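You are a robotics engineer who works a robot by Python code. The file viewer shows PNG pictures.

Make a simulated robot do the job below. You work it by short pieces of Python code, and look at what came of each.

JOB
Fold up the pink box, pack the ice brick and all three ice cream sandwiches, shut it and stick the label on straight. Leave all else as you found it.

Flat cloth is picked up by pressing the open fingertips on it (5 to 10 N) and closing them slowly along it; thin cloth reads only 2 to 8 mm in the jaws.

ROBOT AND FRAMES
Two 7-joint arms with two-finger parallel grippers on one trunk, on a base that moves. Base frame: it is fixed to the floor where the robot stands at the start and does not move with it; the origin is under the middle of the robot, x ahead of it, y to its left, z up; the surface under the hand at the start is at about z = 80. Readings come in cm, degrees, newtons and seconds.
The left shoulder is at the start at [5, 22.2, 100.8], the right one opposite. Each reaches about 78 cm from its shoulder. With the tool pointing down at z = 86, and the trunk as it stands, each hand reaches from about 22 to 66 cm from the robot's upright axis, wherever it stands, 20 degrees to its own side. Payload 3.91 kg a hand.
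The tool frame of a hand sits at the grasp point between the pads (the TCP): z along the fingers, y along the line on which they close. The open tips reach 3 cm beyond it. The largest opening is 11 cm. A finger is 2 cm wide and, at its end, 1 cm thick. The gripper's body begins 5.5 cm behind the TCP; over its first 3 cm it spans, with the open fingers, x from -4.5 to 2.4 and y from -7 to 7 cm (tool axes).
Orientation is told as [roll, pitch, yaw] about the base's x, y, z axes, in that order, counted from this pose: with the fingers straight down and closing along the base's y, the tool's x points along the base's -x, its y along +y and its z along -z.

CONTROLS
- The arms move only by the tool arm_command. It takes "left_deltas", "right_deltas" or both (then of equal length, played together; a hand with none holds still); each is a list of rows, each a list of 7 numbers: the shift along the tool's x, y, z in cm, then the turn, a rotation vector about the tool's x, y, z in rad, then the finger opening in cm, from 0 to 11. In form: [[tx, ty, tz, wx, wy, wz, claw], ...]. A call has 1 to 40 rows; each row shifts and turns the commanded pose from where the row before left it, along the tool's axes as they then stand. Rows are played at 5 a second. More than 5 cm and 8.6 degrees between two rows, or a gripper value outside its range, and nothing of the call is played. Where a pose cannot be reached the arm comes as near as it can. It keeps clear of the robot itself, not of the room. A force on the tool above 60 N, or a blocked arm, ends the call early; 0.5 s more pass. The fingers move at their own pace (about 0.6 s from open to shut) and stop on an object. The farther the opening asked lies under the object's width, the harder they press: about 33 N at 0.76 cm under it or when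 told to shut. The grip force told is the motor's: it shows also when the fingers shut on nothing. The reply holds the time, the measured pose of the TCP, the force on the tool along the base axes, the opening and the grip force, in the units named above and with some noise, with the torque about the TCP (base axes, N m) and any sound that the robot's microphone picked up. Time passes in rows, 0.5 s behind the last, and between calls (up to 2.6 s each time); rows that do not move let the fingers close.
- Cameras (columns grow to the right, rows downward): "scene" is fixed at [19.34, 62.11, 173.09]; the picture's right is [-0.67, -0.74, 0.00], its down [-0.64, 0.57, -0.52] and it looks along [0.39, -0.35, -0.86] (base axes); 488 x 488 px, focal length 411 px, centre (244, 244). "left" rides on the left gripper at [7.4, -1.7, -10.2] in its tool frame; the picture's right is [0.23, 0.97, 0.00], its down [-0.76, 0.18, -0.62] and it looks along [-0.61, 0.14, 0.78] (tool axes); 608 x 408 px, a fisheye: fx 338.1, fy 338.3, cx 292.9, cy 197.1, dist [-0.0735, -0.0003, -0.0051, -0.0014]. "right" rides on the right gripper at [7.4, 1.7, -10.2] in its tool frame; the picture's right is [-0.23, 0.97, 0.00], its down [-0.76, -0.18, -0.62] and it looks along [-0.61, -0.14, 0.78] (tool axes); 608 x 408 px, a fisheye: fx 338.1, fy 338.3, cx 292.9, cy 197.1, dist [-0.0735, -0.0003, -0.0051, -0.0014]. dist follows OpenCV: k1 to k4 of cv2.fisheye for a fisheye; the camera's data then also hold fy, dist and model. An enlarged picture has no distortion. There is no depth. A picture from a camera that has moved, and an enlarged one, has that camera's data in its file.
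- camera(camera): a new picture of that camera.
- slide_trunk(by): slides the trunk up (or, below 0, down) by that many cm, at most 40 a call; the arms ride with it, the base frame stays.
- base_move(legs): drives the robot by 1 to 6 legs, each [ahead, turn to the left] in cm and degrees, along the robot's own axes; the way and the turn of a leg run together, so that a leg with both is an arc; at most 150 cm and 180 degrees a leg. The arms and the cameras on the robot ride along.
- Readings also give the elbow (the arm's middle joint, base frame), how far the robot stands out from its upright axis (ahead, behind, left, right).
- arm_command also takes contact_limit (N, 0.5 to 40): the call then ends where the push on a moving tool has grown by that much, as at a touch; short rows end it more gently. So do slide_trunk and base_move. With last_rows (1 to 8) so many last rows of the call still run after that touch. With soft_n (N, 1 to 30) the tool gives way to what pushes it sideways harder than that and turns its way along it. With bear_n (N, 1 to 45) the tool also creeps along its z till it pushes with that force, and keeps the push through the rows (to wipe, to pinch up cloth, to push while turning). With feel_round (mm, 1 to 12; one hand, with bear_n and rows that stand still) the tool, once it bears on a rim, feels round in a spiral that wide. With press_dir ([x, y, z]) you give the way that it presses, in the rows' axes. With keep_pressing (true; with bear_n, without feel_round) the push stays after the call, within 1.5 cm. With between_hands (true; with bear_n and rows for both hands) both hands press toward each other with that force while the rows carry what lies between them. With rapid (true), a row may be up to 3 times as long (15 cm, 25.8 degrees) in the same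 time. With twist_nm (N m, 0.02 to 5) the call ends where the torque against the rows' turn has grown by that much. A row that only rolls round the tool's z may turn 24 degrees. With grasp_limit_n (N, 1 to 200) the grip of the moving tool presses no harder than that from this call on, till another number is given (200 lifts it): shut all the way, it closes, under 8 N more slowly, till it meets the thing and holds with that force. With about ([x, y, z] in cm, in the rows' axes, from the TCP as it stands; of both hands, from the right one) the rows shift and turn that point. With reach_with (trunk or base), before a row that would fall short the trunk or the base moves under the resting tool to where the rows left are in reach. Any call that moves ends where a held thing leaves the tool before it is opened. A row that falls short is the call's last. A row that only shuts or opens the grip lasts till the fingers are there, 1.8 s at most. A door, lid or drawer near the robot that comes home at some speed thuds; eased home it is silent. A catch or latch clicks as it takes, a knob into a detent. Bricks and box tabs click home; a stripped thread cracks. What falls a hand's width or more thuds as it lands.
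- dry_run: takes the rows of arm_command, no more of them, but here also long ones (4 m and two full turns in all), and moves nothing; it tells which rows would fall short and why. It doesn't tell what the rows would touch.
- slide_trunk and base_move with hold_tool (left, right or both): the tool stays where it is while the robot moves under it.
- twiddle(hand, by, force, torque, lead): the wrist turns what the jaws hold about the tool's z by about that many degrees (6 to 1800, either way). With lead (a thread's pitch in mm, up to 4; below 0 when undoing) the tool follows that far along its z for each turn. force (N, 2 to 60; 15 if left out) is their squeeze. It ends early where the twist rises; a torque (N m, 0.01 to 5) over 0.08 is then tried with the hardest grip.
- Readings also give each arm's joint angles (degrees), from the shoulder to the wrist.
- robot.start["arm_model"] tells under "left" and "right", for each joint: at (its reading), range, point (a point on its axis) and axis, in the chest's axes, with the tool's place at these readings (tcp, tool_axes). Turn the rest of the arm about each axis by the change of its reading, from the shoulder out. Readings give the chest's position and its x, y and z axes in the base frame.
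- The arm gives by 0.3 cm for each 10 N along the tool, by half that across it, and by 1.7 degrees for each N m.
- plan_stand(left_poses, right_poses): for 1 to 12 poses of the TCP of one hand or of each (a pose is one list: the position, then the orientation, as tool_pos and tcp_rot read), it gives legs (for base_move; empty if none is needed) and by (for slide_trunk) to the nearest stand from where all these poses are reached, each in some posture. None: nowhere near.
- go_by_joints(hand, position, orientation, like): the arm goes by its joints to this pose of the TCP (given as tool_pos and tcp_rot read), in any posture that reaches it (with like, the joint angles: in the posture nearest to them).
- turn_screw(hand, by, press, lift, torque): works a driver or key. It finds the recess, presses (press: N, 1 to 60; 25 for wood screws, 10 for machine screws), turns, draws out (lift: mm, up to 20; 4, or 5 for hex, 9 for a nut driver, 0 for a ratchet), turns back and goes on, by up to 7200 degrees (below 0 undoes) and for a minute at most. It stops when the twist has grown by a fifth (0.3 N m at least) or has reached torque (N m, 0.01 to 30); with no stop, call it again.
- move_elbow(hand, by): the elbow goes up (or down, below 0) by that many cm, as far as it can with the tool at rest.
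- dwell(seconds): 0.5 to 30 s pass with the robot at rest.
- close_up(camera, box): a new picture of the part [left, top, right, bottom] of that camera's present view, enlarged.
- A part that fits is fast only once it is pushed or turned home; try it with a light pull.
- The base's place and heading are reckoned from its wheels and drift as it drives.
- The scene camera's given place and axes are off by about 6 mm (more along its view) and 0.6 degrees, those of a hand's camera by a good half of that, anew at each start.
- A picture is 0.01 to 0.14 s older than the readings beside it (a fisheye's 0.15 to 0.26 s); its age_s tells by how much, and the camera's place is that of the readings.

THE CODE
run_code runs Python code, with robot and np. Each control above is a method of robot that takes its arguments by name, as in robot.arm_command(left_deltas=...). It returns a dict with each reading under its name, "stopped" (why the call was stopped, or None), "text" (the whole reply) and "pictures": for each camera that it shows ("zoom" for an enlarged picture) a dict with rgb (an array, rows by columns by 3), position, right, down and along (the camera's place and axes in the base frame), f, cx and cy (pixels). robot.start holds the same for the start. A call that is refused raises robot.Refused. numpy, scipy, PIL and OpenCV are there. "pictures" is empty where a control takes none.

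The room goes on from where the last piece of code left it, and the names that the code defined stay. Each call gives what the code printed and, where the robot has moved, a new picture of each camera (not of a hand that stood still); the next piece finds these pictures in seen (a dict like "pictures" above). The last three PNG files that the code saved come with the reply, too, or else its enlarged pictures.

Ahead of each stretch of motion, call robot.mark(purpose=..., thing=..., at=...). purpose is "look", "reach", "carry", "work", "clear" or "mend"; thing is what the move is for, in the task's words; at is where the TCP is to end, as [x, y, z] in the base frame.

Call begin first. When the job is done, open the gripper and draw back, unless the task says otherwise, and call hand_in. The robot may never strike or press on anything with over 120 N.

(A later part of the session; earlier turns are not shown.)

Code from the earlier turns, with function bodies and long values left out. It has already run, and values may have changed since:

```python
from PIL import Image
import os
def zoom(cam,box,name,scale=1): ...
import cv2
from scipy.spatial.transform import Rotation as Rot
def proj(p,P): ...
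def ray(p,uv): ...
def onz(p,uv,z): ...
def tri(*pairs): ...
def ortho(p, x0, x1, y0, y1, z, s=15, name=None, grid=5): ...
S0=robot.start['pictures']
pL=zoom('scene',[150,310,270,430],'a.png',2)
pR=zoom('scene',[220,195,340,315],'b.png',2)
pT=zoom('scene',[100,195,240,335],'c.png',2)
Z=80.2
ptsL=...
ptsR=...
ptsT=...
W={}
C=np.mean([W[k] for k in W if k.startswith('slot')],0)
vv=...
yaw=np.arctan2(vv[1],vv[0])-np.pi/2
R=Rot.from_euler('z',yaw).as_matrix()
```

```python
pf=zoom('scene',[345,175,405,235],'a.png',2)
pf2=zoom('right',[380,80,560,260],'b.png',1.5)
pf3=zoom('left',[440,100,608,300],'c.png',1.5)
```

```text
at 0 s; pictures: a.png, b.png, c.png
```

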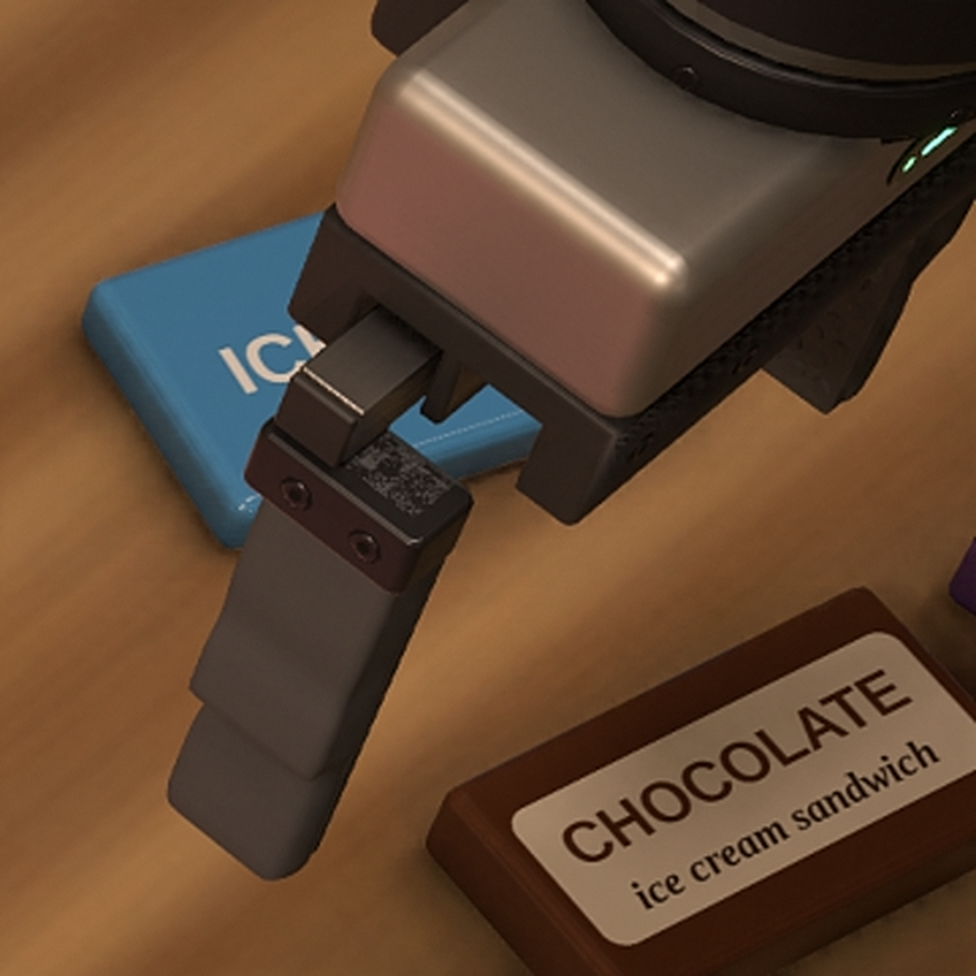

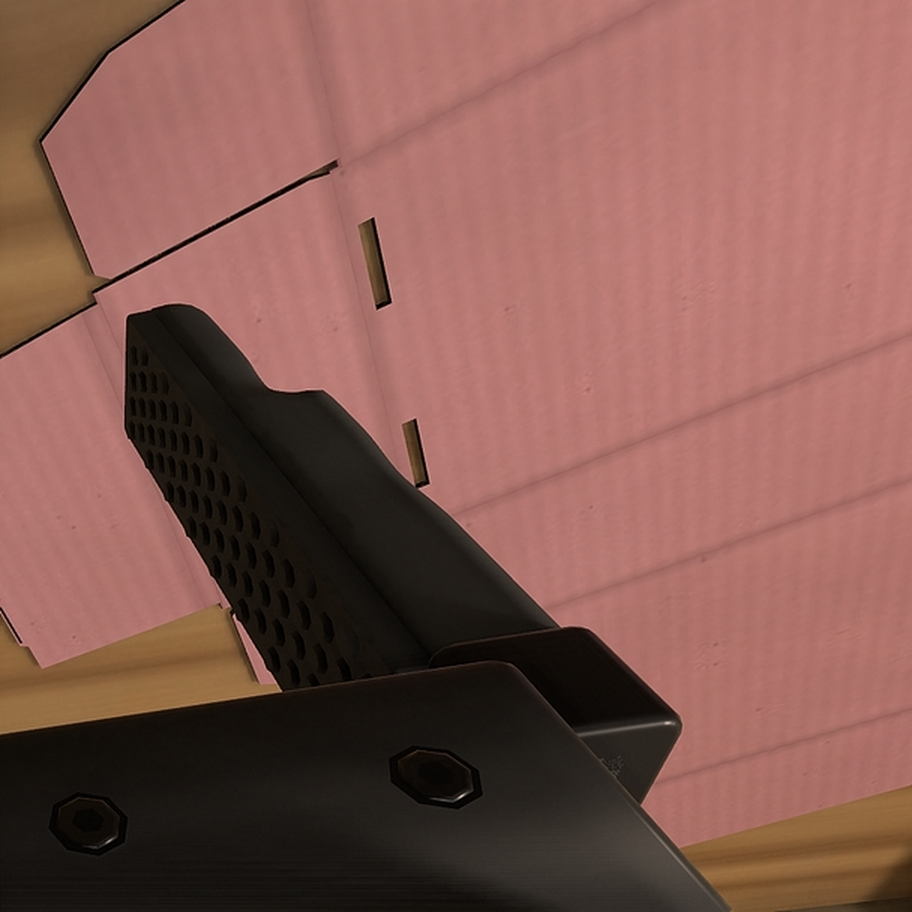

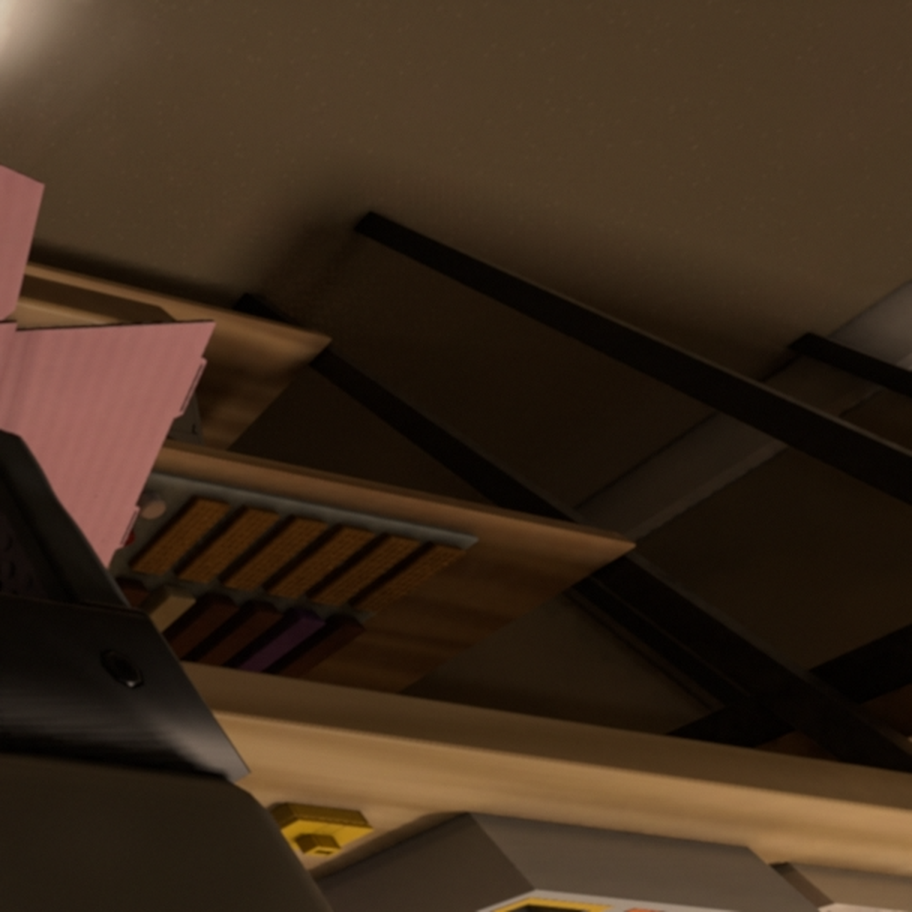

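```python
from scipy.optimize import least_squares
from scipy.spatial.transform import Slerp
R0=np.diag([-1.,1,-1])
def rpy2R(a): return Rot.from_euler('xyz',a,degrees=True).as_matrix()@R0
def R2rpy(R): return Rot.from_matrix(R@R0.T).as_euler('xyz',degrees=True)
def Rx(a): return Rot.from_euler('x',a,degrees=True).as_matrix()
def Ry(a): return Rot.from_euler('y',a,degrees=True).as_matrix()
def Rz(a): return Rot.from_euler('z',a,degrees=True).as_matrix()
ST=dict(robot.start)
def upd(r,show=True):
    for k,v in r.items():
        if k not in('pictures',): ST[k]=v
    if show: brief(r)
    return r
def brief(r):
    import re
    skip=('joint angles','elbow','trunk travel','stands out','chest','robot x')
    print(' | '.join(l for l in r['text'].split('\n') if not any(s in l.split(':')[0] for s in skip)))
def cur(h): return np.array(ST[h+'_tool_pos'],float),rpy2R(ST[h+'_tcp_rot'])
AM=robot.start['arm_model']
def fk(h,q):
    m=AM[h]; R=np.eye(3); t=np.zeros(3); pts=[]
    for i in range(7):
        p=np.array(m['point'][i]); a=np.array(m['axis'][i]); a=a/np.linalg.norm(a)
        pts.append(R@p+t)
        Ri=Rot.from_rotvec(a*np.radians(q[i]-m['at'][i])).as_matrix()
        t=R@(p-Ri@p)+t; R=R@Ri
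    return R@np.array(m['tcp'])+t, R@np.array(m['tool_axes']).T, np.array(pts)
def ik(h,p,R,q0=None):
    m=AM[h]; rg=np.array(m['range']); q0=np.clip(np.array(q0 if q0 is not None else m['at'],float),rg[:,0]+2.1,rg[:,1]-2.1)
    def f(q):
        a,b,_=fk(h,q); return np.r_[a-p,20*Rot.from_matrix(b@R.T).as_rotvec(),0.001*(q-q0)]
    s=least_squares(f,q0,bounds=(rg[:,0]+2,rg[:,1]-2)); return s.x,np.linalg.norm(s.fun[:6])
def rows_from(p0,Rr0,poses):
    out=[];p,Rr=np.array(p0,float),Rr0
    for (q,Q,g) in poses:
        out.append([*(Rr.T@(q-p)),*Rot.from_matrix(Rr.T@Q).as_rotvec(),float(np.clip(g,0,11))]); p,Rr=np.array(q,float),Q
    return [[float(x) for x in r] for r in out]
import inspect
print([m for m in dir(robot) if not m.startswith('_')])
# robot-relative test poses (stand: 43 cm before the floor panel's middle)
D=43
tests={'Lfront':('left',[D-10.85,10,83.8],Ry(-25)@Rz(-90)@R0),'Lover':('left',[D,10,87],Rz(-90)@R0),
'Rhold':('right',[D+2,-5,83.2],R0),'Rear':('right',[D+11,-14,83.2],R0),'Rear2':('right',[D+3,-12,85],Ry(-35)@R0),
'Rflap':('right',[D,-22,83.2],R0),'Rflap2':('right',[D,-22,88],Rx(35)@R0),'Lflap':('left',[D,24,85],Rx(-30)@R0),'Lin':('left',[D,5,86],Rx(15)@R0)}
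for tz in(100.7,108):
  for k,(h,p,Rr) in tests.items():
    q,e=ik(h,np.array(p)-[0,0,tz],Rr); print(tz,k,q.round(0),round(e,2),'elbow',(fk(h,q)[2][3]+[0,0,tz]).round(0))
zoom('scene',[330,290,488,488],'a.png',1.5)
```

```text
['Refused', 'start']
100.7 Lfront [-64. 145.  68. 142.  74. -75.  19.] 0.83 elbow [ 28.  38. 111.]
100.7 Lover [-64. 145.  68. 107. 109. -74. -24.] 2.22 elbow [ 28.  38. 111.]
100.7 Rhold [  90.   22.  -87.   92.  -90.   93. -110.] 0.0 elbow [ 33. -31. 101.]
100.7 Rear [  91.   26.  -88.   72.  -90.   92. -134.] 0.0 elbow [ 33. -33. 101.]
100.7 Rear2 [  91.   41.  -92.  122. -124.   84.  -96.] 0.0 elbow [ 29. -40. 101.]
100.7 Rflap [  89.   52.  -86.  107.  -89.   93. -125.] 0.0 elbow [ 25. -44. 101.]
100.7 Rflap2 [  80.   65.  -72.  103.  -64.   78. -143.] 0.0 elbow [ 19. -48.  99.]
100.7 Lflap [-49. 123.  37. 103. 138. -57.  19.] 0.0 elbow [ 19.  47. 111.]
100.7 Lin [-64. 145.  70. 113. 102. -75.  73.] 8.88 elbow [ 28.  38. 111.]
108 Lfront [-64. 145.  49. 142.  57. -60.  24.] 3.19 elbow [ 28.  38. 118.]
108 Lover [-64. 145.  56. 111. 104. -59. -23.] 3.76 elbow [ 28.  38. 118.]
108 Rhold [  84.   21.  -93.   91.  -96.   85. -110.] 0.0 elbow [ 33. -31. 105.]
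108 Rear [  84.   25.  -92.   71.  -94.   84. -134.] 0.0 elbow [ 33. -33. 105.]
108 Rear2 [  84.   40.  -98.  120. -136.   78.  -92.] 0.0 elbow [ 29. -40. 105.]
108 Rflap [  83.   51.  -93.  106.  -96.   84. -125.] 0.0 elbow [ 25. -44. 106.]
108 Rflap2 [  73.   65.  -77.  103.  -68.   69. -149.] 0.0 elbow [ 19. -48. 104.]
108 Lflap [-61. 123.  38. 101. 135. -48.  15.] 0.0 elbow [ 21.  46. 115.]
108 Lin [-64. 145.  59. 116.  97. -63.  74.] 10.37 elbow [ 28.  38. 118.]
at 0 s; pictures: a.png
```

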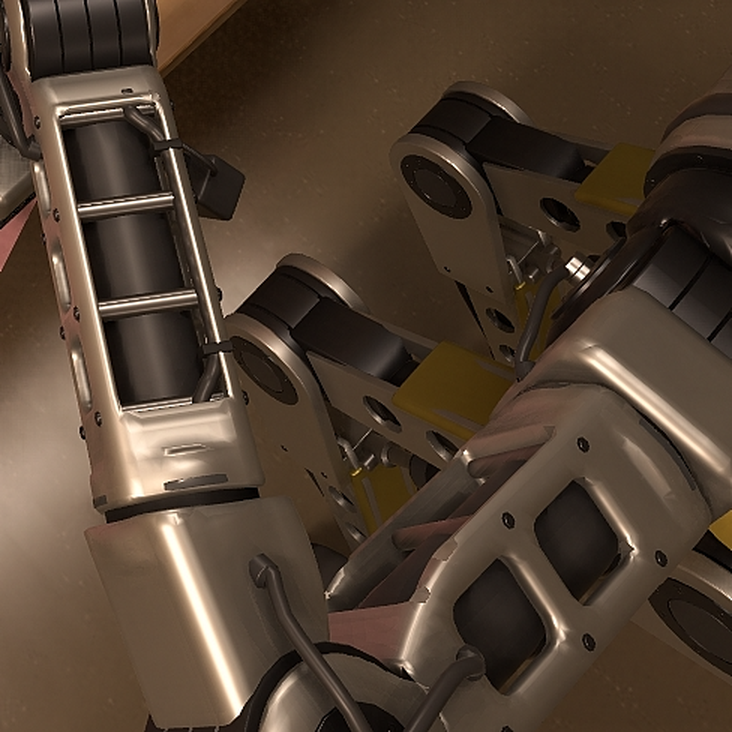

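```python
qL=[90,30,87,92,90,-93,50]
for tz in(100.7,107):
  for k,(h,p,Rr) in tests.items():
    if h=='left':
        q,e=ik(h,np.array(p)-[0,0,tz],Rr,qL); print(tz,k,q.round(0),round(e,2),'elbow',(fk(h,q)[2][3]+[0,0,tz]).round(0))
q,e=ik('left',np.array([33,14,96-100.7]),Rz(-90)@R0,qL); print(q,e)
p,Rr=cur('right')
r=robot.dry_run(right_deltas=rows_from(p,Rr,[(np.array([45,-8,96.]),R0,11)])); print(r['text'])
p,Rr=cur('left')
r=robot.dry_run(left_deltas=rows_from(p,Rr,[(np.array([33,20,96.]),Rz(-90)@R0,11)])); print(r['text']); print(r.keys())
```

```text
100.7 Lfront [  69.   33.  -71.  142.   59. -113.    6.] 0.13 elbow [30. 37. 92.]
100.7 Lover [  76.   27.  -62.  101.   81. -113.  -21.] 0.0 elbow [32. 34. 95.]
100.7 Lflap [  40.   40.  -13.  103.   84. -113.   39.] 0.0 elbow [21. 41. 84.]
100.7 Lin [104. -21. 145.  24.  37. 108. 170.] 16.16 elbow [ 33.  13. 106.]
107 Lfront [  49.   33.  -69.  141.   38. -113.   -5.] 0.0 elbow [25. 37. 91.]
107 Lover [  63.   26.  -58.  102.   69. -113.  -25.] 0.0 elbow [30. 34. 95.]
107 Lflap [  29.   34.   -7.  102.   72. -113.   30.] 0.0 elbow [19. 38. 86.]
107 Lin [  76.  -21.  145.    4.  162. -109.   20.] 23.4 elbow [32. 13. 99.]
[  93.77   40.06  -63.45  120.62  108.36 -113.     -4.98] 0.0006747084754106671
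every row is in reach
every row is in reach
dict_keys(['stopped', 'text', 'every row is in reach', 'pictures'])
at 0 s; pictures: scene
```

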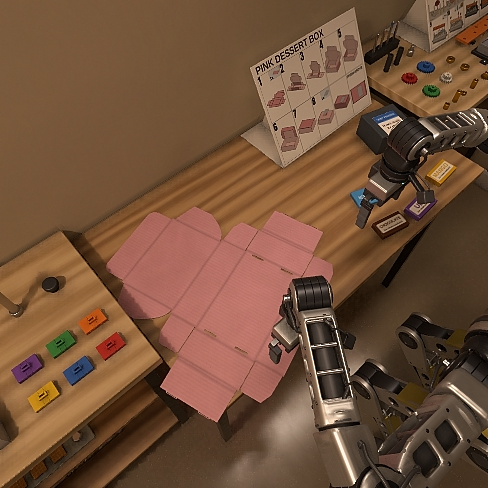

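```python
def path(p0,Q0,g0,wps,v=3.5,w=7.5,ease=True):
    """wps: (pos,R,grip[,n]); straight pieces, n rows each"""
    out=[];p,Q,g=np.array(p0,float),Q0,g0
    for wp in wps:
        q,Qn,gn=np.array(wp[0],float),wp[1],wp[2]
        rv=Rot.from_matrix(Q.T@Qn).as_rotvec()
        n=wp[3] if len(wp)>3 else max(1,int(np.ceil(max(np.linalg.norm(q-p)/v,np.degrees(np.linalg.norm(rv))/w))))
        for i in range(1,n+1):
            s=i/n; out.append((p+(q-p)*s,Q@Rot.from_rotvec(rv*s).as_matrix(),g+(gn-g)*s))
        p,Q,g=q,Qn,gn
    return out
GR={'left':11.,'right':11.}
def go(L=None,R=None,dry=False,show=True,**kw):
    """L,R: lists of poses (one per row)"""
    a={}
    n=max(len(x) for x in(L,R) if x)
    for h,x in(('left',L),('right',R)):
        if x:
            x=list(x)+[x[-1]]*(n-len(x)); a[h+'_deltas']=rows_from(*cur(h),x)
    if dry:
        r=robot.dry_run(**a); print('dry:',r['text']); return r
    r=upd(robot.arm_command(**a,**kw),show)
    for h,x in(('left',L),('right',R)):
        if x: GR[h]=x[-1][2]
    return r
def P(h,wps,**k): return path(*cur(h),GR[h],wps,**k)
robot.mark(purpose='reach',thing='pink box',at=[46,-7,91])
go(R=P('right',[([46,-7,91],R0,11)],v=2.5))
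QL=Ry(-20)@Rz(-90)@R0
q,e=ik('left',np.array([34,12,91-100.7]),QL,[100,45,-90,125,90,-95,0]); print(q,e,fk('left',q)[2][3])
```

```text
t: 1.8 | left_tool_pos: [32.59, 35.95, 93.32] | left_tcp_rot: [0.0, -0.1, 0.1] | left_force: [0.3, 0.0, 0.1] | left_moment: [0.01, -0.03, 0.0] | left_gripper_width: 11.02 | left_grasp_force: 0.0 | right_tool_pos: [45.97, -7.12, 91.24] | right_tcp_rot: [0.1, 0.0, -0.1] | right_force: [-0.5, -0.2, 0.0] | right_moment: [-0.02, 0.03, -0.03] | right_gripper_width: 11.01 | right_grasp_force: 0.1 | right joints allow a turn about the tool's z of: [310.0, -50.0]
[104.85  42.37 -84.87 135.23  88.5  -93.86   2.64] 3.894057152252545e-05 [27.51 40.8   6.16]
at 2 s; pictures: scene, right
```

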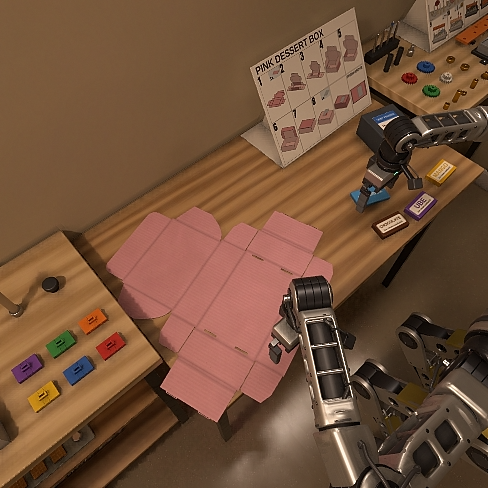

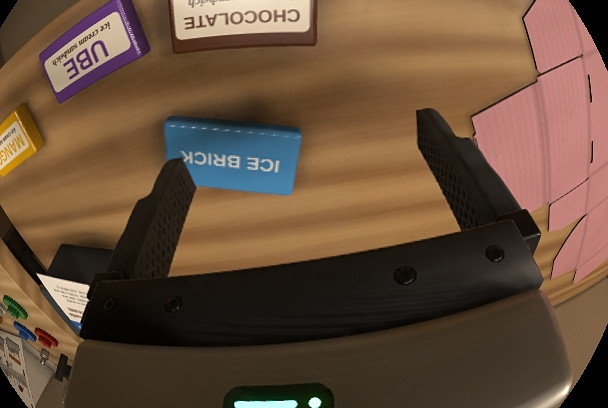

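```python
R1=seen['right']
robot.mark(purpose='reach',thing='pink box',at=[34,12,95])
upd(robot.slide_trunk(by=5))
q,e=ik('left',np.array([34,12,95-105.7]),QL,[100,45,-90,125,90,-95,0]); print(q,e)
r=upd(robot.go_by_joints(hand='left',position=[34,12,95],orientation=[float(x) for x in R2rpy(QL)],like=[float(x) for x in q]))
print(r['text'])
```

```text
t: 3.0 | left_tool_pos: [32.46, 35.9, 98.12] | left_tcp_rot: [0.0, 0.0, 0.1] | left_force: [-0.6, 0.6, 0.4] | left_moment: [-0.01, 0.0, 0.0] | left_gripper_width: 11.02 | left_grasp_force: 0.1 | right_tool_pos: [45.91, -7.12, 96.15] | right_tcp_rot: [0.1, 0.0, -0.1] | right_force: [-1.2, 0.1, 0.1] | right_moment: [-0.01, -0.03, 0.0] | right_gripper_width: 11.01 | right_grasp_force: 0.1
[103.63  42.44 -85.96 135.87  86.54 -93.18   3.17] 4.5466600644119363e-05
t: 7.0 | left_tool_pos: [33.94, 11.94, 95.1] | left_tcp_rot: [19.9, 0.3, -89.9] | left_force: [0.8, 0.2, -0.4] | left_moment: [0.0, -0.04, 0.0] | left_gripper_width: 11.02 | left_grasp_force: 0.0 | right_tool_pos: [45.92, -7.11, 96.17] | right_tcp_rot: [0.1, 0.0, -0.1] | right_force: [0.6, -0.9, 1.0] | right_moment: [0.0, -0.01, 0.01] | right_gripper_width: 11.01 | right_grasp_force: 0.1
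t: 7.0
left_tool_pos: [33.94, 11.94, 95.1]
left_tcp_rot: [19.9, 0.3, -89.9]
left_force: [0.8, 0.2, -0.4]
left_moment: [0.0, -0.04, 0.0]
left_gripper_width: 11.02
left_grasp_force: 0.0
left_joint angles: [101.8, 42.2, -84.3, 135.9, 85.9, -94.7, 3.3]
left_elbow: [27.76, 40.59, 110.91]
right_tool_pos: [45.92, -7.11, 96.17]
right_tcp_rot: [0.1, 0.0, -0.1]
right_force: [0.6, -0.9, 1.0]
right_moment: [0.0, -0.01, 0.01]
right_gripper_width: 11.01
right_grasp_force: 0.1
right_joint angles: [102.4, 23.7, -89.2, 88.7, -78.8, 96.0, -114.4]
right_elbow: [32.38, -32.45, 111.85]
trunk travel left (down, up): [-30.0, 18.2]
robot x, y, heading: [0.27, -0.12, -0.0]
stands out: [50.5, 29.3, 46.8, 38.3]
chest position: [0.12, -0.04, 105.76]
chest axes: [[1.0, 0.0, -0.0001], [0.0, 1.0, 0.0], [0.0001, 0.0, 1.0]]
at 7 s; pictures: scene, right, left
```

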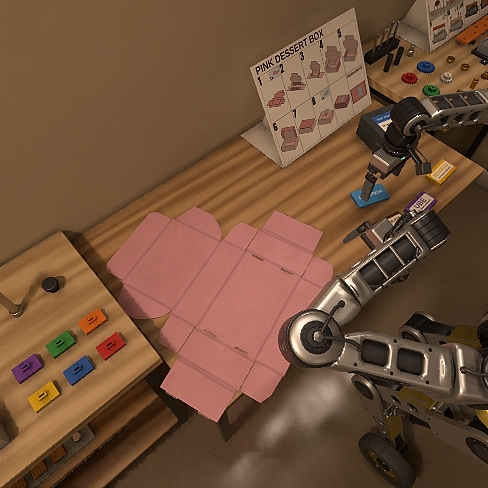

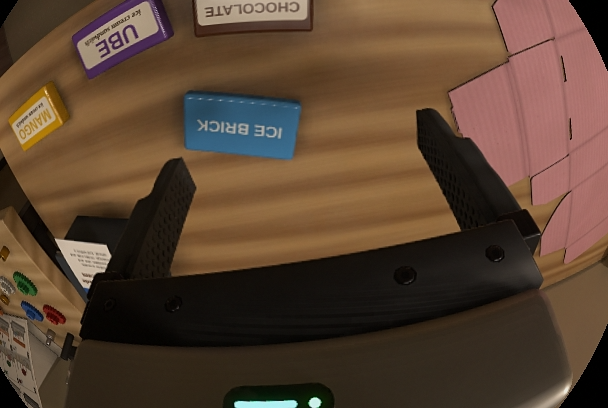

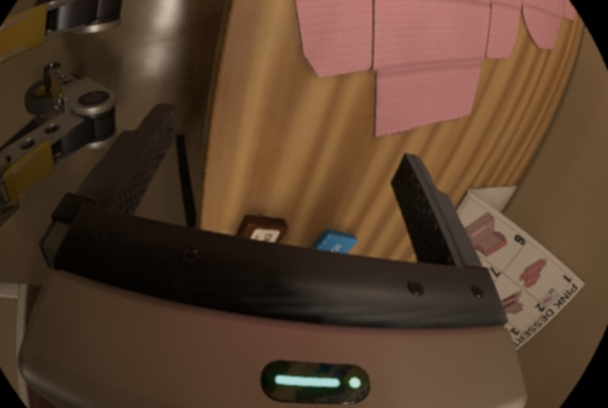

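```python
R2=seen['right']; L2=seen['left']; SC2=seen['scene']
robot.mark(purpose='reach',thing='pink box',at=[34.2,42.2,95])
dx,dy=6.0-0.27,20.0+0.12; a=np.degrees(np.arctan2(dy,dx))
r=upd(robot.base_move(legs=[[0,float(a)],[float(np.hypot(dx,dy)),0],[0,float(18.46-a)]]))
print(r['text'])
```

```text
t: 14.4 | left_tool_pos: [34.74, 41.66, 94.99] | left_tcp_rot: [20.0, 0.1, -72.3] | left_force: [0.6, -0.2, 0.6] | left_moment: [-0.04, 0.0, 0.0] | left_gripper_width: 11.02 | left_grasp_force: 0.1 | right_tool_pos: [52.1, 27.12, 96.13] | right_tcp_rot: [0.0, 0.2, 18.0] | right_force: [1.1, -0.7, -0.2] | right_moment: [-0.03, -0.01, 0.04] | right_gripper_width: 11.01 | right_grasp_force: 0.0
t: 14.4
left_tool_pos: [34.74, 41.66, 94.99]
left_tcp_rot: [20.0, 0.1, -72.3]
left_force: [0.6, -0.2, 0.6]
left_moment: [-0.04, 0.0, 0.0]
left_gripper_width: 11.02
left_grasp_force: 0.1
left_joint angles: [101.6, 42.3, -84.2, 136.0, 85.8, -94.6, 2.8]
left_elbow: [19.78, 67.01, 110.81]
right_tool_pos: [52.1, 27.12, 96.13]
right_tcp_rot: [0.0, 0.2, 18.0]
right_force: [1.1, -0.7, -0.2]
right_moment: [-0.03, -0.01, 0.04]
right_gripper_width: 11.01
right_grasp_force: 0.0
right_joint angles: [102.3, 23.7, -89.2, 88.6, -78.8, 96.1, -114.4]
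right_elbow: [47.11, -1.12, 111.73]
trunk travel left (down, up): [-30.0, 18.3]
robot x, y, heading: [6.02, 19.9, 18.0]
stands out: [50.5, 29.3, 46.9, 38.3]
chest position: [6.14, 19.79, 105.72]
chest axes: [[0.951, 0.3093, 0.0], [-0.3093, 0.951, -0.0001], [-0.0001, 0.0001, 1.0]]
at 14 s; pictures: scene, right, left
```

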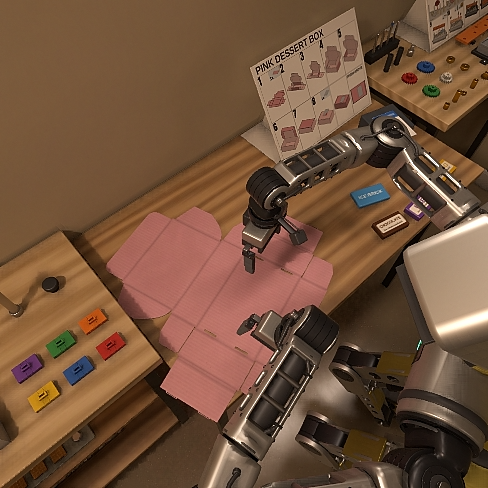

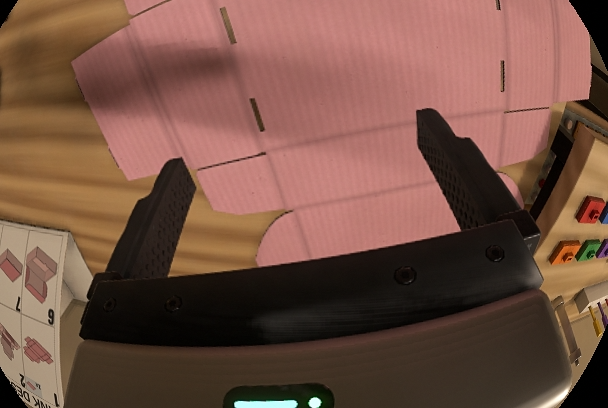

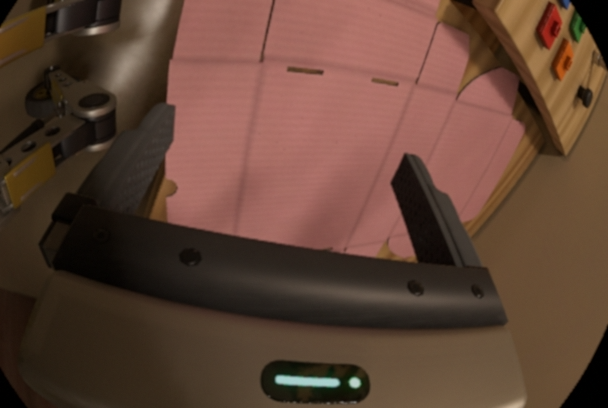

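```python
BOX=dict(c=np.array([48.03,34.28,80.0]),yaw=18.46)
def B(u,v,w): return BOX['c']+Rz(BOX['yaw'])@np.array([u,v,w],float)
def toB(p): return Rz(-BOX['yaw'])@(np.array(p,float)-BOX['c'])
def QB(M): return Rz(BOX['yaw'])@M@R0
ANG=dict(front=0,back=0,lid=0,tuck=0,dL=0,dR=0,eFL=0,eFR=0,eBL=0,eBR=0,oL=0,oR=0,sL=0,sR=0,iL=0,iR=0)
def hinge(pt,ax,a):
    T=np.eye(4); M=Rot.from_rotvec(np.array(ax,float)*np.radians(a)).as_matrix(); T[:3,:3]=M; pt=np.array(pt,float); T[:3,3]=pt-M@pt; return T
def panels(A):
    h=0.2;out={}
    def add(n,T,pts): 
        q=np.array([[x,y,h,1] for x,y in pts]); out[n]=(q@T.T)[:,:3]
    I=np.eye(4)
    add('base',I,[(8,12.15),(-8,12.15),(-8,-12.15),(8,-12.15)])
    Tf=hinge([-8,0,h],[0,1,0],A['front']); Tb=hinge([8,0,h],[0,-1,0],A['back'])
    add('front',Tf,[(-8,12),(-15.1,12),(-15.1,-12),(-8,-12)]); add('back',Tb,[(8,12),(15.15,12),(15.15,-12),(8,-12)])
    Tl=Tb@hinge([15.2,0,h],[0,-1,0],A['lid']); add('lid',Tl,[(15.2,11.15),(30.5,11.15),(30.5,-11.15),(15.2,-11.15)])
    add('tuck',Tl@hinge([30.5,0,h],[0,-1,0],A['tuck']),[(30.5,10.7),(35.5,10.6),(36.6,10.2),(37.05,9),(37.05,-9),(36.6,-10.2),(35.5,-10.6),(30.5,-10.7)])
    for s,n in((1,'L'),(-1,'R')):
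        m=lambda pts:[(x,s*y) for x,y in pts]
        for u0 in(4.15,-4.15): add('slot'+n+str(u0),I,m([(u0-1.62,11.38),(u0+1.62,11.38),(u0+1.62,11.88),(u0-1.62,11.88)]))
        ear=[(8.15,11.95),(8.3,19.0),(8.58,19.4),(13.33,19.4),(14.6,16.95),(15.05,11.95)]
        add('eB'+n,Tb@hinge([0,s*11.95,h],[s,0,0],A['eB'+n]),m(ear))
        add('eF'+n,Tf@hinge([0,s*11.95,h],[s,0,0],A['eF'+n]),m([(-x,y) for x,y in ear]))
        add('d'+n,Tl@hinge([0,s*11.15,h],[s,0,0],A['d'+n]),m([(15.35,11.15),(16.2,13.4),(17.7,15.2),(19.6,16.5),(21.8,17.4),(27.5,17.4),(29.7,11.15)]))
        To=hinge([0,s*12.15,h],[s,0,0],A['o'+n]); add('o'+n,To,m([(8,12.15),(8,19.62),(-8,19.62),(-8,12.15)]))
        Ts=To@hinge([0,s*19.62,h],[s,0,0],A['s'+n]); Ti=Ts@hinge([0,s*20.2,h],[s,0,0],A['i'+n])
        add('i'+n,Ti,m([(7.6,20.2),(7.28,27.25),(5.6,27.25),(5.5,27.6),(2.8,27.6),(2.7,27.25),(-2.7,27.25),(-2.8,27.6),(-5.5,27.6),(-5.6,27.25),(-7.28,27.25),(-7.6,20.2)]))
    return out
CAL={'scene':(np.eye(3),np.zeros(3)),'left':(np.eye(3),np.zeros(3)),'right':(np.eye(3),np.zeros(3))}
def overlay(p,name,A=None,scale=2,only=None,extra=None,gain=1.0):
    im=cv2.resize(np.clip(p['rgb']*gain,0,255).astype(np.uint8),None,fx=scale,fy=scale,interpolation=cv2.INTER_CUBIC)
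    for n,q in panels(A or ANG).items():
        if only and n not in only: continue
        pts=[]
        for i in range(len(q)):
            a,b=q[i],q[(i+1)%len(q)]
            pts+=[B(*(a+(b-a)*t)) for t in np.linspace(0,1,8)]
        uv=proj(p,pts)*scale-0.5
        for a,b in zip(uv[:-1],uv[1:]):
            if max(abs(a).max(),abs(b).max())<4000: cv2.line(im,tuple(np.round(a*8).astype(int)),tuple(np.round(b*8).astype(int)),(0,255,255),1,cv2.LINE_AA,3)
    if extra is not None:
        for uv in proj(p,extra)*scale-0.5: cv2.drawMarker(im,tuple(np.round(uv).astype(int)),(255,255,0),cv2.MARKER_CROSS,9,1)
    Image.fromarray(im).save(name)
def tips(h):
    p,Q=cur(h); g=ST[h+'_gripper_width']/2
    return [p+Q@np.array([x,s*g,3]) for s in(1,-1) for x in(-0.7,0.7)]
overlay(seen['right'],'a.png',extra=tips('right'),gain=1.3); overlay(seen['left'],'b.png',extra=tips('left'),gain=1.3)
pz=zoom('scene',[150,150,350,350],'z.png'); overlay(pz,'c.png',extra=tips('left')+tips('right'))
```

```text
at 14 s; pictures: b.png, z.png, c.png
```

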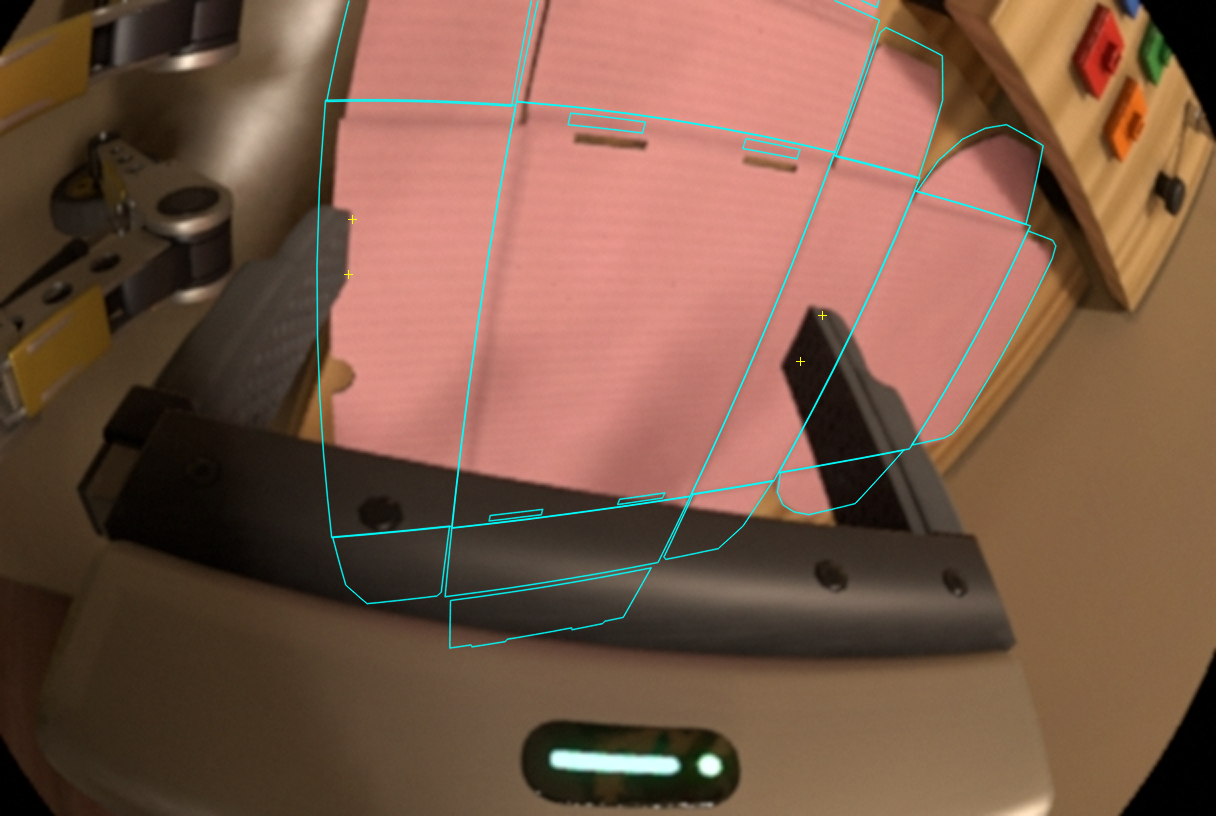

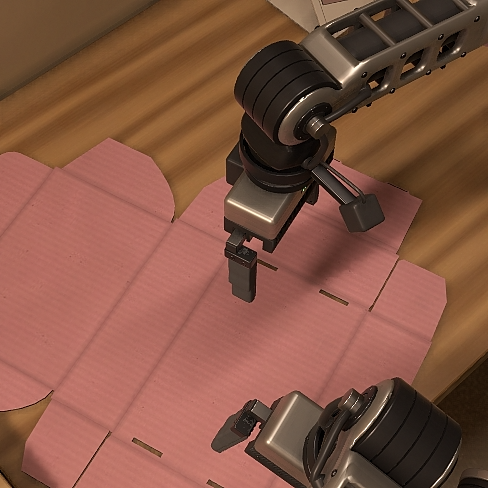

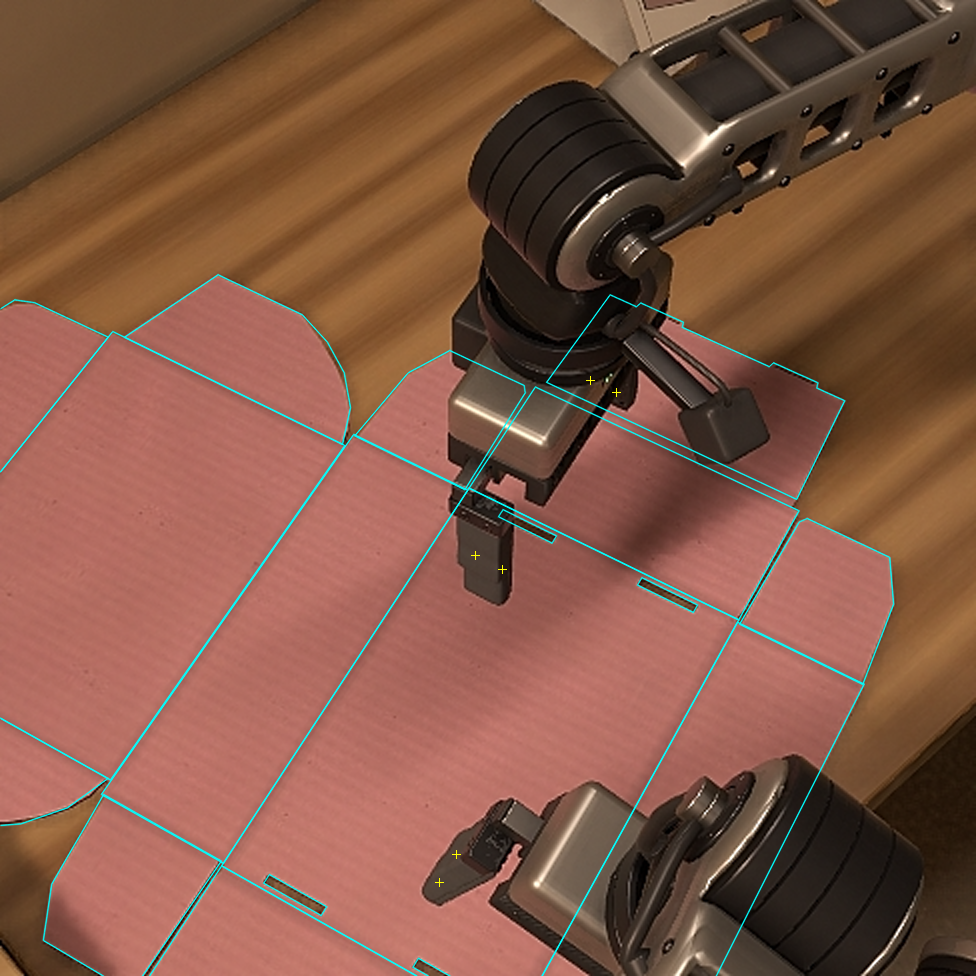

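```python
L3=seen['left']; R3=seen['right']; ST3=dict(ST); SC3=pz
pl1=zoom('left',[120,80,200,160],'a.png',2)
pl2=zoom('left',[370,135,450,215],'b.png',2)
pr1=zoom('right',[135,135,215,215],'c.png',2)
pr2=zoom('right',[390,90,470,170],'d.png',2)
ims=[Image.open(n).resize((700,700)) for n in('a.png','b.png','c.png','d.png')]
print(pl1['rgb'].shape)
o=Image.new('RGB',(1400,1400))
for i,im in enumerate(ims): o.paste(Image.fromarray((255*(np.array(im)/255.)**0.55).astype(np.uint8)),((i%2)*700,(i//2)*700))
for n in('a.png','b.png','c.png','d.png'): os.remove(n)
o.save('e.png')
```

```text
(608, 608, 3)
at 14 s; pictures: e.png
```

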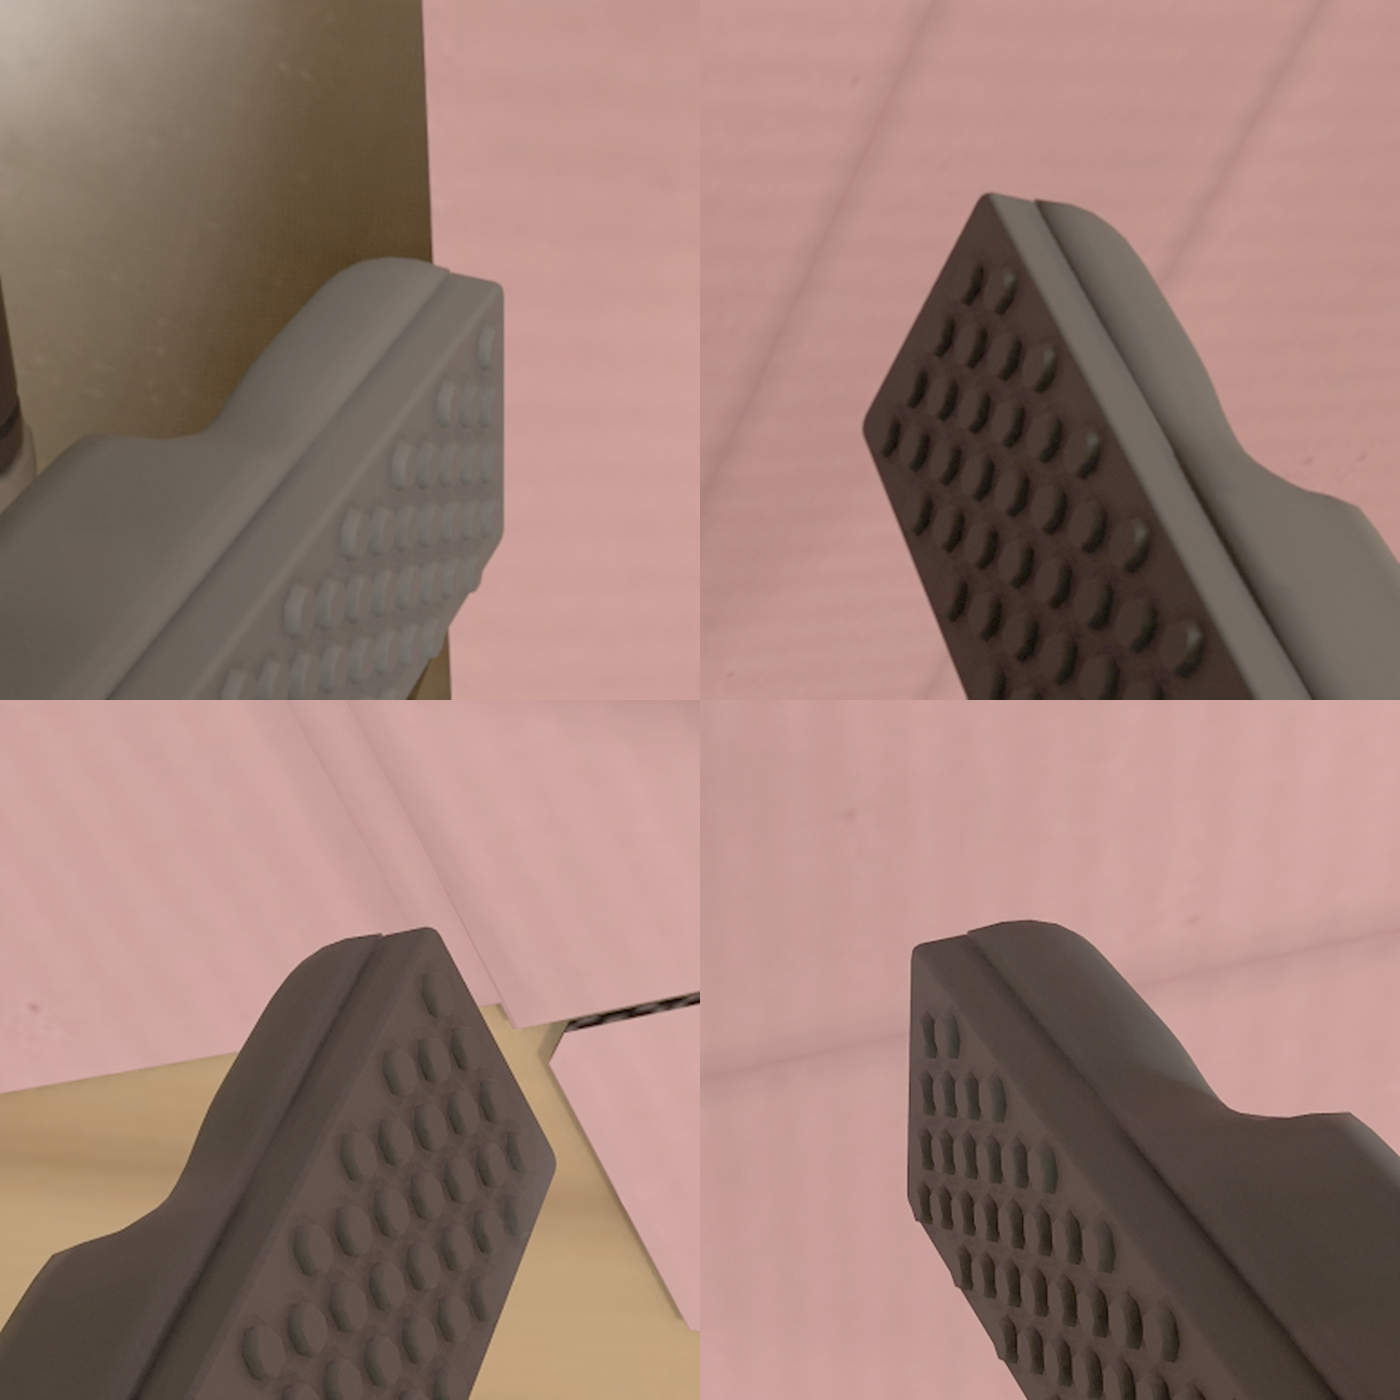

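```python
from scipy.ndimage import map_coordinates, gaussian_filter
def corr(p,x):
    """camera p with mount error x (3 shifts in cm, 3 turns in deg, camera axes)"""
    M=np.array([p['right'],p['down'],p['along']],float).T
    U,_,Vt=np.linalg.svd(M); M=U@Vt
    q=dict(p); q['position']=np.array(p['position'])+M@x[:3]
    M2=M@Rot.from_rotvec(np.radians(x[3:6])).as_matrix()
    q['right'],q['down'],q['along']=M2.T; return q
def pinkness(rgb):
    a=gaussian_filter(rgb.astype(float),(0.6,0.6,0))+4
    return a
# outline edges of the flat blank (u,v), with the outward normal
E=[]
def edge(a,b,n,step=0.8):
    a,b=np.array(a,float),np.array(b,float); L=np.linalg.norm(b-a); t=(b-a)/L; nn=np.array([t[1],-t[0]]); nn*=np.sign(nn@np.array(n))
    for s in np.arange(0.35,L-0.3,step): E.append((*(a+t*s),*nn))
edge((-15.1,11.5),(-15.1,2),(-1,0)); edge((-15.1,-11.5),(-15.1,-2),(-1,0))
for s in(1,-1):
    for t in(1,-1):
        edge((t*8.6,s*19.4),(t*13.3,s*19.4),(0,s)); edge((t*13.33,s*19.4),(t*14.6,s*16.95),(t,0)); edge((t*7.57,s*21),(t*7.28,s*27.25),(t,0))
        edge((t*2.53,s*11.38),(t*5.77,s*11.38),(0,s),0.5); edge((t*2.53,s*11.88),(t*5.77,s*11.88),(0,-s),0.5)
    edge((-2.6,s*27.25),(2.6,s*27.25),(0,s)); edge((21.8,s*17.4),(27.5,s*17.4),(0,s))
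E=np.array(E)
def find_edges(p,c,yaw,z,rng=0.7):
    img=p['rgb'].astype(float); out=[]
    pk=(img[...,0]*0.35+img[...,2]*1.0-img[...,1]*1.1)
    H,Wd=pk.shape
    for u,v,nu,nv in E:
        rr=min(rng,0.24) if abs(abs(v)-11.63)<0.3 and abs(u)<7 else rng
        ts=np.linspace(-rr,rr,41)
        Pw=np.array(c)+(np.stack([u+ts*nu,v+ts*nv,0*ts],-1))@Rz(yaw).T; Pw[:,2]=z
        uv=proj(p,Pw)
        if uv.min()<6 or uv[:,0].max()>Wd-6 or uv[:,1].max()>H-6: continue
        if np.linalg.norm(uv[0]-uv[-1])<3: continue
        s=map_coordinates(pk,[uv[:,1]-0.5,uv[:,0]-0.5],order=1); rd=map_coordinates(img[...,0],[uv[:,1]-0.5,uv[:,0]-0.5],order=1)
        hi,lo=s[:5].mean(),s[-5:].mean()
        if hi<18 or lo>hi*0.45 or rd[-5:].mean()<45: continue
        k=np.argmax(s<(hi+lo)/2)
        if k<4 or k>37: continue
        f=(s[k-1]-(hi+lo)/2)/(s[k-1]-s[k]); out.append((u,v,nu,nv,*(uv[k-1]+(uv[k]-uv[k-1])*f)))
    return np.array(out).reshape(-1,6)
def tipobs(st,h,p,pts):
    T=np.array(st[h+'_tool_pos']);Q=rpy2R(st[h+'_tcp_rot']); return [(p,np.array(uv)*608/700,T,Q,x,s) for uv,x,s in pts]
TO={'left':tipobs(ST3,'left',pl1,[((503,283),1,-1),((503,535),-1,-1)])+tipobs(ST3,'left',pl2,[((288,191),1,1),((162,428),-1,1)]),
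'right':tipobs(ST3,'right',pr1,[((436,226),1,-1),((557,465),-1,-1)])+tipobs(ST3,'right',pr2,[((212,245),1,1),((207,500),-1,1)])}
for h in TO:
    for p,uv,T,Q,x,s in TO[h]:
        o,d=ray(p,uv); o=Q.T@(o-T); d=Q.T@d; print(h,x,s,o,o+d*(3-o[2])/d[2])
print({k:v for k,v in pl1.items() if k!='rgb'}); print({k:v for k,v in L3.items() if k!='rgb'})
```

```text
left 1 -1 [  7.19  -1.81 -10.02] [ 0.92 -5.54  3.  ]
left -1 -1 [  7.19  -1.81 -10.02] [-0.91 -5.54  3.  ]
left 1 1 [  7.19  -1.81 -10.02] [0.86 5.09 3.  ]
left -1 1 [  7.19  -1.81 -10.02] [-0.99  5.07  3.  ]
right 1 -1 [  7.39   1.81 -10.19] [ 0.69 -5.19  3.  ]
right -1 -1 [  7.39   1.81 -10.19] [-1.24 -5.21  3.  ]
right 1 1 [  7.39   1.81 -10.19] [0.67 5.87 3.  ]
right -1 1 [  7.39   1.81 -10.19] [-1.25  5.86  3.  ]
{'position': array([ 27.67,  46.94, 103.8 ]), 'right': array([0.8 , 0.49, 0.34]), 'down': array([ 0.19, -0.74,  0.64]), 'along': array([ 0.57, -0.45, -0.69]), 'f': 1856.6, 'cx': 1137.0, 'cy': 794.5, 'age_s': 0.21}
{'position': array([ 27.67,  46.94, 103.8 ]), 'right': array([0.8 , 0.49, 0.34]), 'down': array([ 0.19, -0.74,  0.64]), 'along': array([ 0.57, -0.45, -0.69]), 'f': 338.1, 'cx': 292.9, 'cy': 197.1, 'fy': 338.3, 'dist': array([-0.07, -0.  , -0.01, -0.  ]), 'model': 'fisheye', 'age_s': 0.21}
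at 14 s; pictures: none, as the robot has not moved
```

```python
NOM={'left':(np.array([7.4,-1.7,-10.2]),np.array([[0.2262,0.9741,0],[-0.762,0.1776,-0.6228],[-0.6068,0.1401,0.7824]])),
'right':(np.array([7.4,1.7,-10.2]),np.array([[-0.2262,0.9741,0],[-0.762,-0.1776,-0.6228],[-0.6068,-0.1401,0.7824]]))}
pics=[('scene',0,pL),('scene',0,pR),('scene',0,pT),('scene',0,SC3),('left',0,S0['left']),('left',0,L2),('right',0,S0['right']),('right',0,R1),('right',0,R2),('left',1,L3),('right',1,R3)]
x=np.zeros(18+7+2); x[18:25]=[48.03,34.28,18.46,48.5,33.3,18.46,80.2]; x[25:27]=[0.95,5.45]
ix={'scene':0,'left':6,'right':12}
def res(x,obs):
    r=[]
    for (cam,k,p),o in zip(pics,obs):
        q=corr(p,x[ix[cam]:ix[cam]+6]); c=np.array([x[18+3*k],x[19+3*k],0]); Mr=Rz(-x[20+3*k])
        for u,v,nu,nv,a,b in o:
            Pb=Mr@(onz(q,(a,b),x[24])-c); r.append(((Pb[0]-u)*nu+(Pb[1]-v)*nv)/0.12)
    for h in TO:
        for p,uv,T,Q,xx,s in TO[h]:
            q=dict(p); q['position']=NOM[h][0]; q['right'],q['down'],q['along']=NOM[h][1]
            e=onz(corr(q,x[ix[h]:ix[h]+6]),uv,3)-[xx*x[25],s*x[26],3]; r+=list(e[:2]/0.04)
    r+=list(x[0:6]/[.5,.5,.8,.5,.5,.5])+list(x[6:12]/.3)+list(x[12:18]/.3)+[(x[24]-80.2)/1,(x[26]-5.47)/0.05]
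    return np.array(r)
for it,rng in enumerate((1.0,0.6,0.4)):
    obs=[find_edges(corr(p,x[ix[cam]:ix[cam]+6]),[x[18+3*k],x[19+3*k],0],x[20+3*k],x[24],rng) for cam,k,p in pics]
    obs=[o[::max(1,len(o)//45)] for o in obs]
    s=least_squares(res,x,args=(obs,),loss='soft_l1',max_nfev=12); x=s.x
    print([len(o) for o in obs],np.median(abs(s.fun)).round(2)); print(x[:6],x[6:12],x[12:18],x[18:])
XC=x.copy()
```

```text
[54, 64, 18, 78, 54, 47, 51, 32, 32, 18, 33] 0.27
[ 0.36  0.06  0.44  0.16 -0.26 -0.34] [ 0.13  0.22 -0.24  0.29  0.01 -0.36] [-0.35 -0.18 -0.08 -0.14  0.11 -0.17] [48.32 34.02 18.87 48.93 33.76 18.82 79.99  0.96  5.51]
[54, 64, 15, 78, 83, 47, 58, 33, 34, 46, 69] 0.26
[ 0.37  0.04  0.55  0.17 -0.25 -0.37] [ 0.16  0.21 -0.25  0.24 -0.03 -0.35] [-0.35 -0.2  -0.   -0.19  0.04 -0.2 ] [48.36 33.94 18.89 48.99 33.79 18.87 79.94  0.95  5.49]
[54, 64, 14, 77, 86, 47, 60, 34, 34, 46, 72] 0.26
[ 0.36  0.04  0.56  0.18 -0.24 -0.36] [ 0.17  0.2  -0.26  0.21 -0.05 -0.34] [-0.34 -0.21  0.01 -0.22  0.01 -0.2 ] [48.37 33.92 18.88 48.99 33.79 18.89 79.95  0.95  5.49]
at 14 s; pictures: none, as the robot has not moved
```

```python
BOX=dict(c=np.array([XC[21],XC[22],XC[24]-0.2]),yaw=XC[23])
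ODO=np.array([XC[21]-XC[18],XC[22]-XC[19],0])
def cal(p,cam):
    q=corr(p,XC[ix[cam]:ix[cam]+6])
    if cam=='scene': q['position']=q['position']+ODO
    return q
def at(pt,Q,off):
    """TCP such that tool point off lies at box point pt"""
    return B(*pt)-Q@np.array(off,float)
QR=QB(np.eye(3)); QLf=QB(Ry(-27)@Rz(-90))
print(Rz(-BOX['yaw'])@QLf)
NEAR=(0,-5.5,3)   # pad end of the finger nearer the robot
Rp=P('right',[(at((0,-4.5,2.0),QR,(0,0,3)),QR,10,7)])
Lp=P('left',[(at((-16.5,10.5,4),QLf,NEAR),QLf,11,4),(at((-15.6,10.5,-1.3),QLf,NEAR),QLf,11,3)])
go(Lp,Rp,dry=True)
for ps in (Lp[-1],):
    print(ik('left',Rz(-18)@(ps[0]-[6.14,19.79,105.72]),Rz(-18)@ps[1],ST['left_joint angles']))
```

```text
[[-0.    0.89  0.45]
 [ 1.    0.   -0.  ]
 [-0.    0.45 -0.89]]
dry: every row is in reach
(array([  86.31,   36.54, -100.46,  141.24,   52.4 ,  -92.39,   17.17]), np.float64(0.00023673038561710226))
at 14 s; pictures: scene
```

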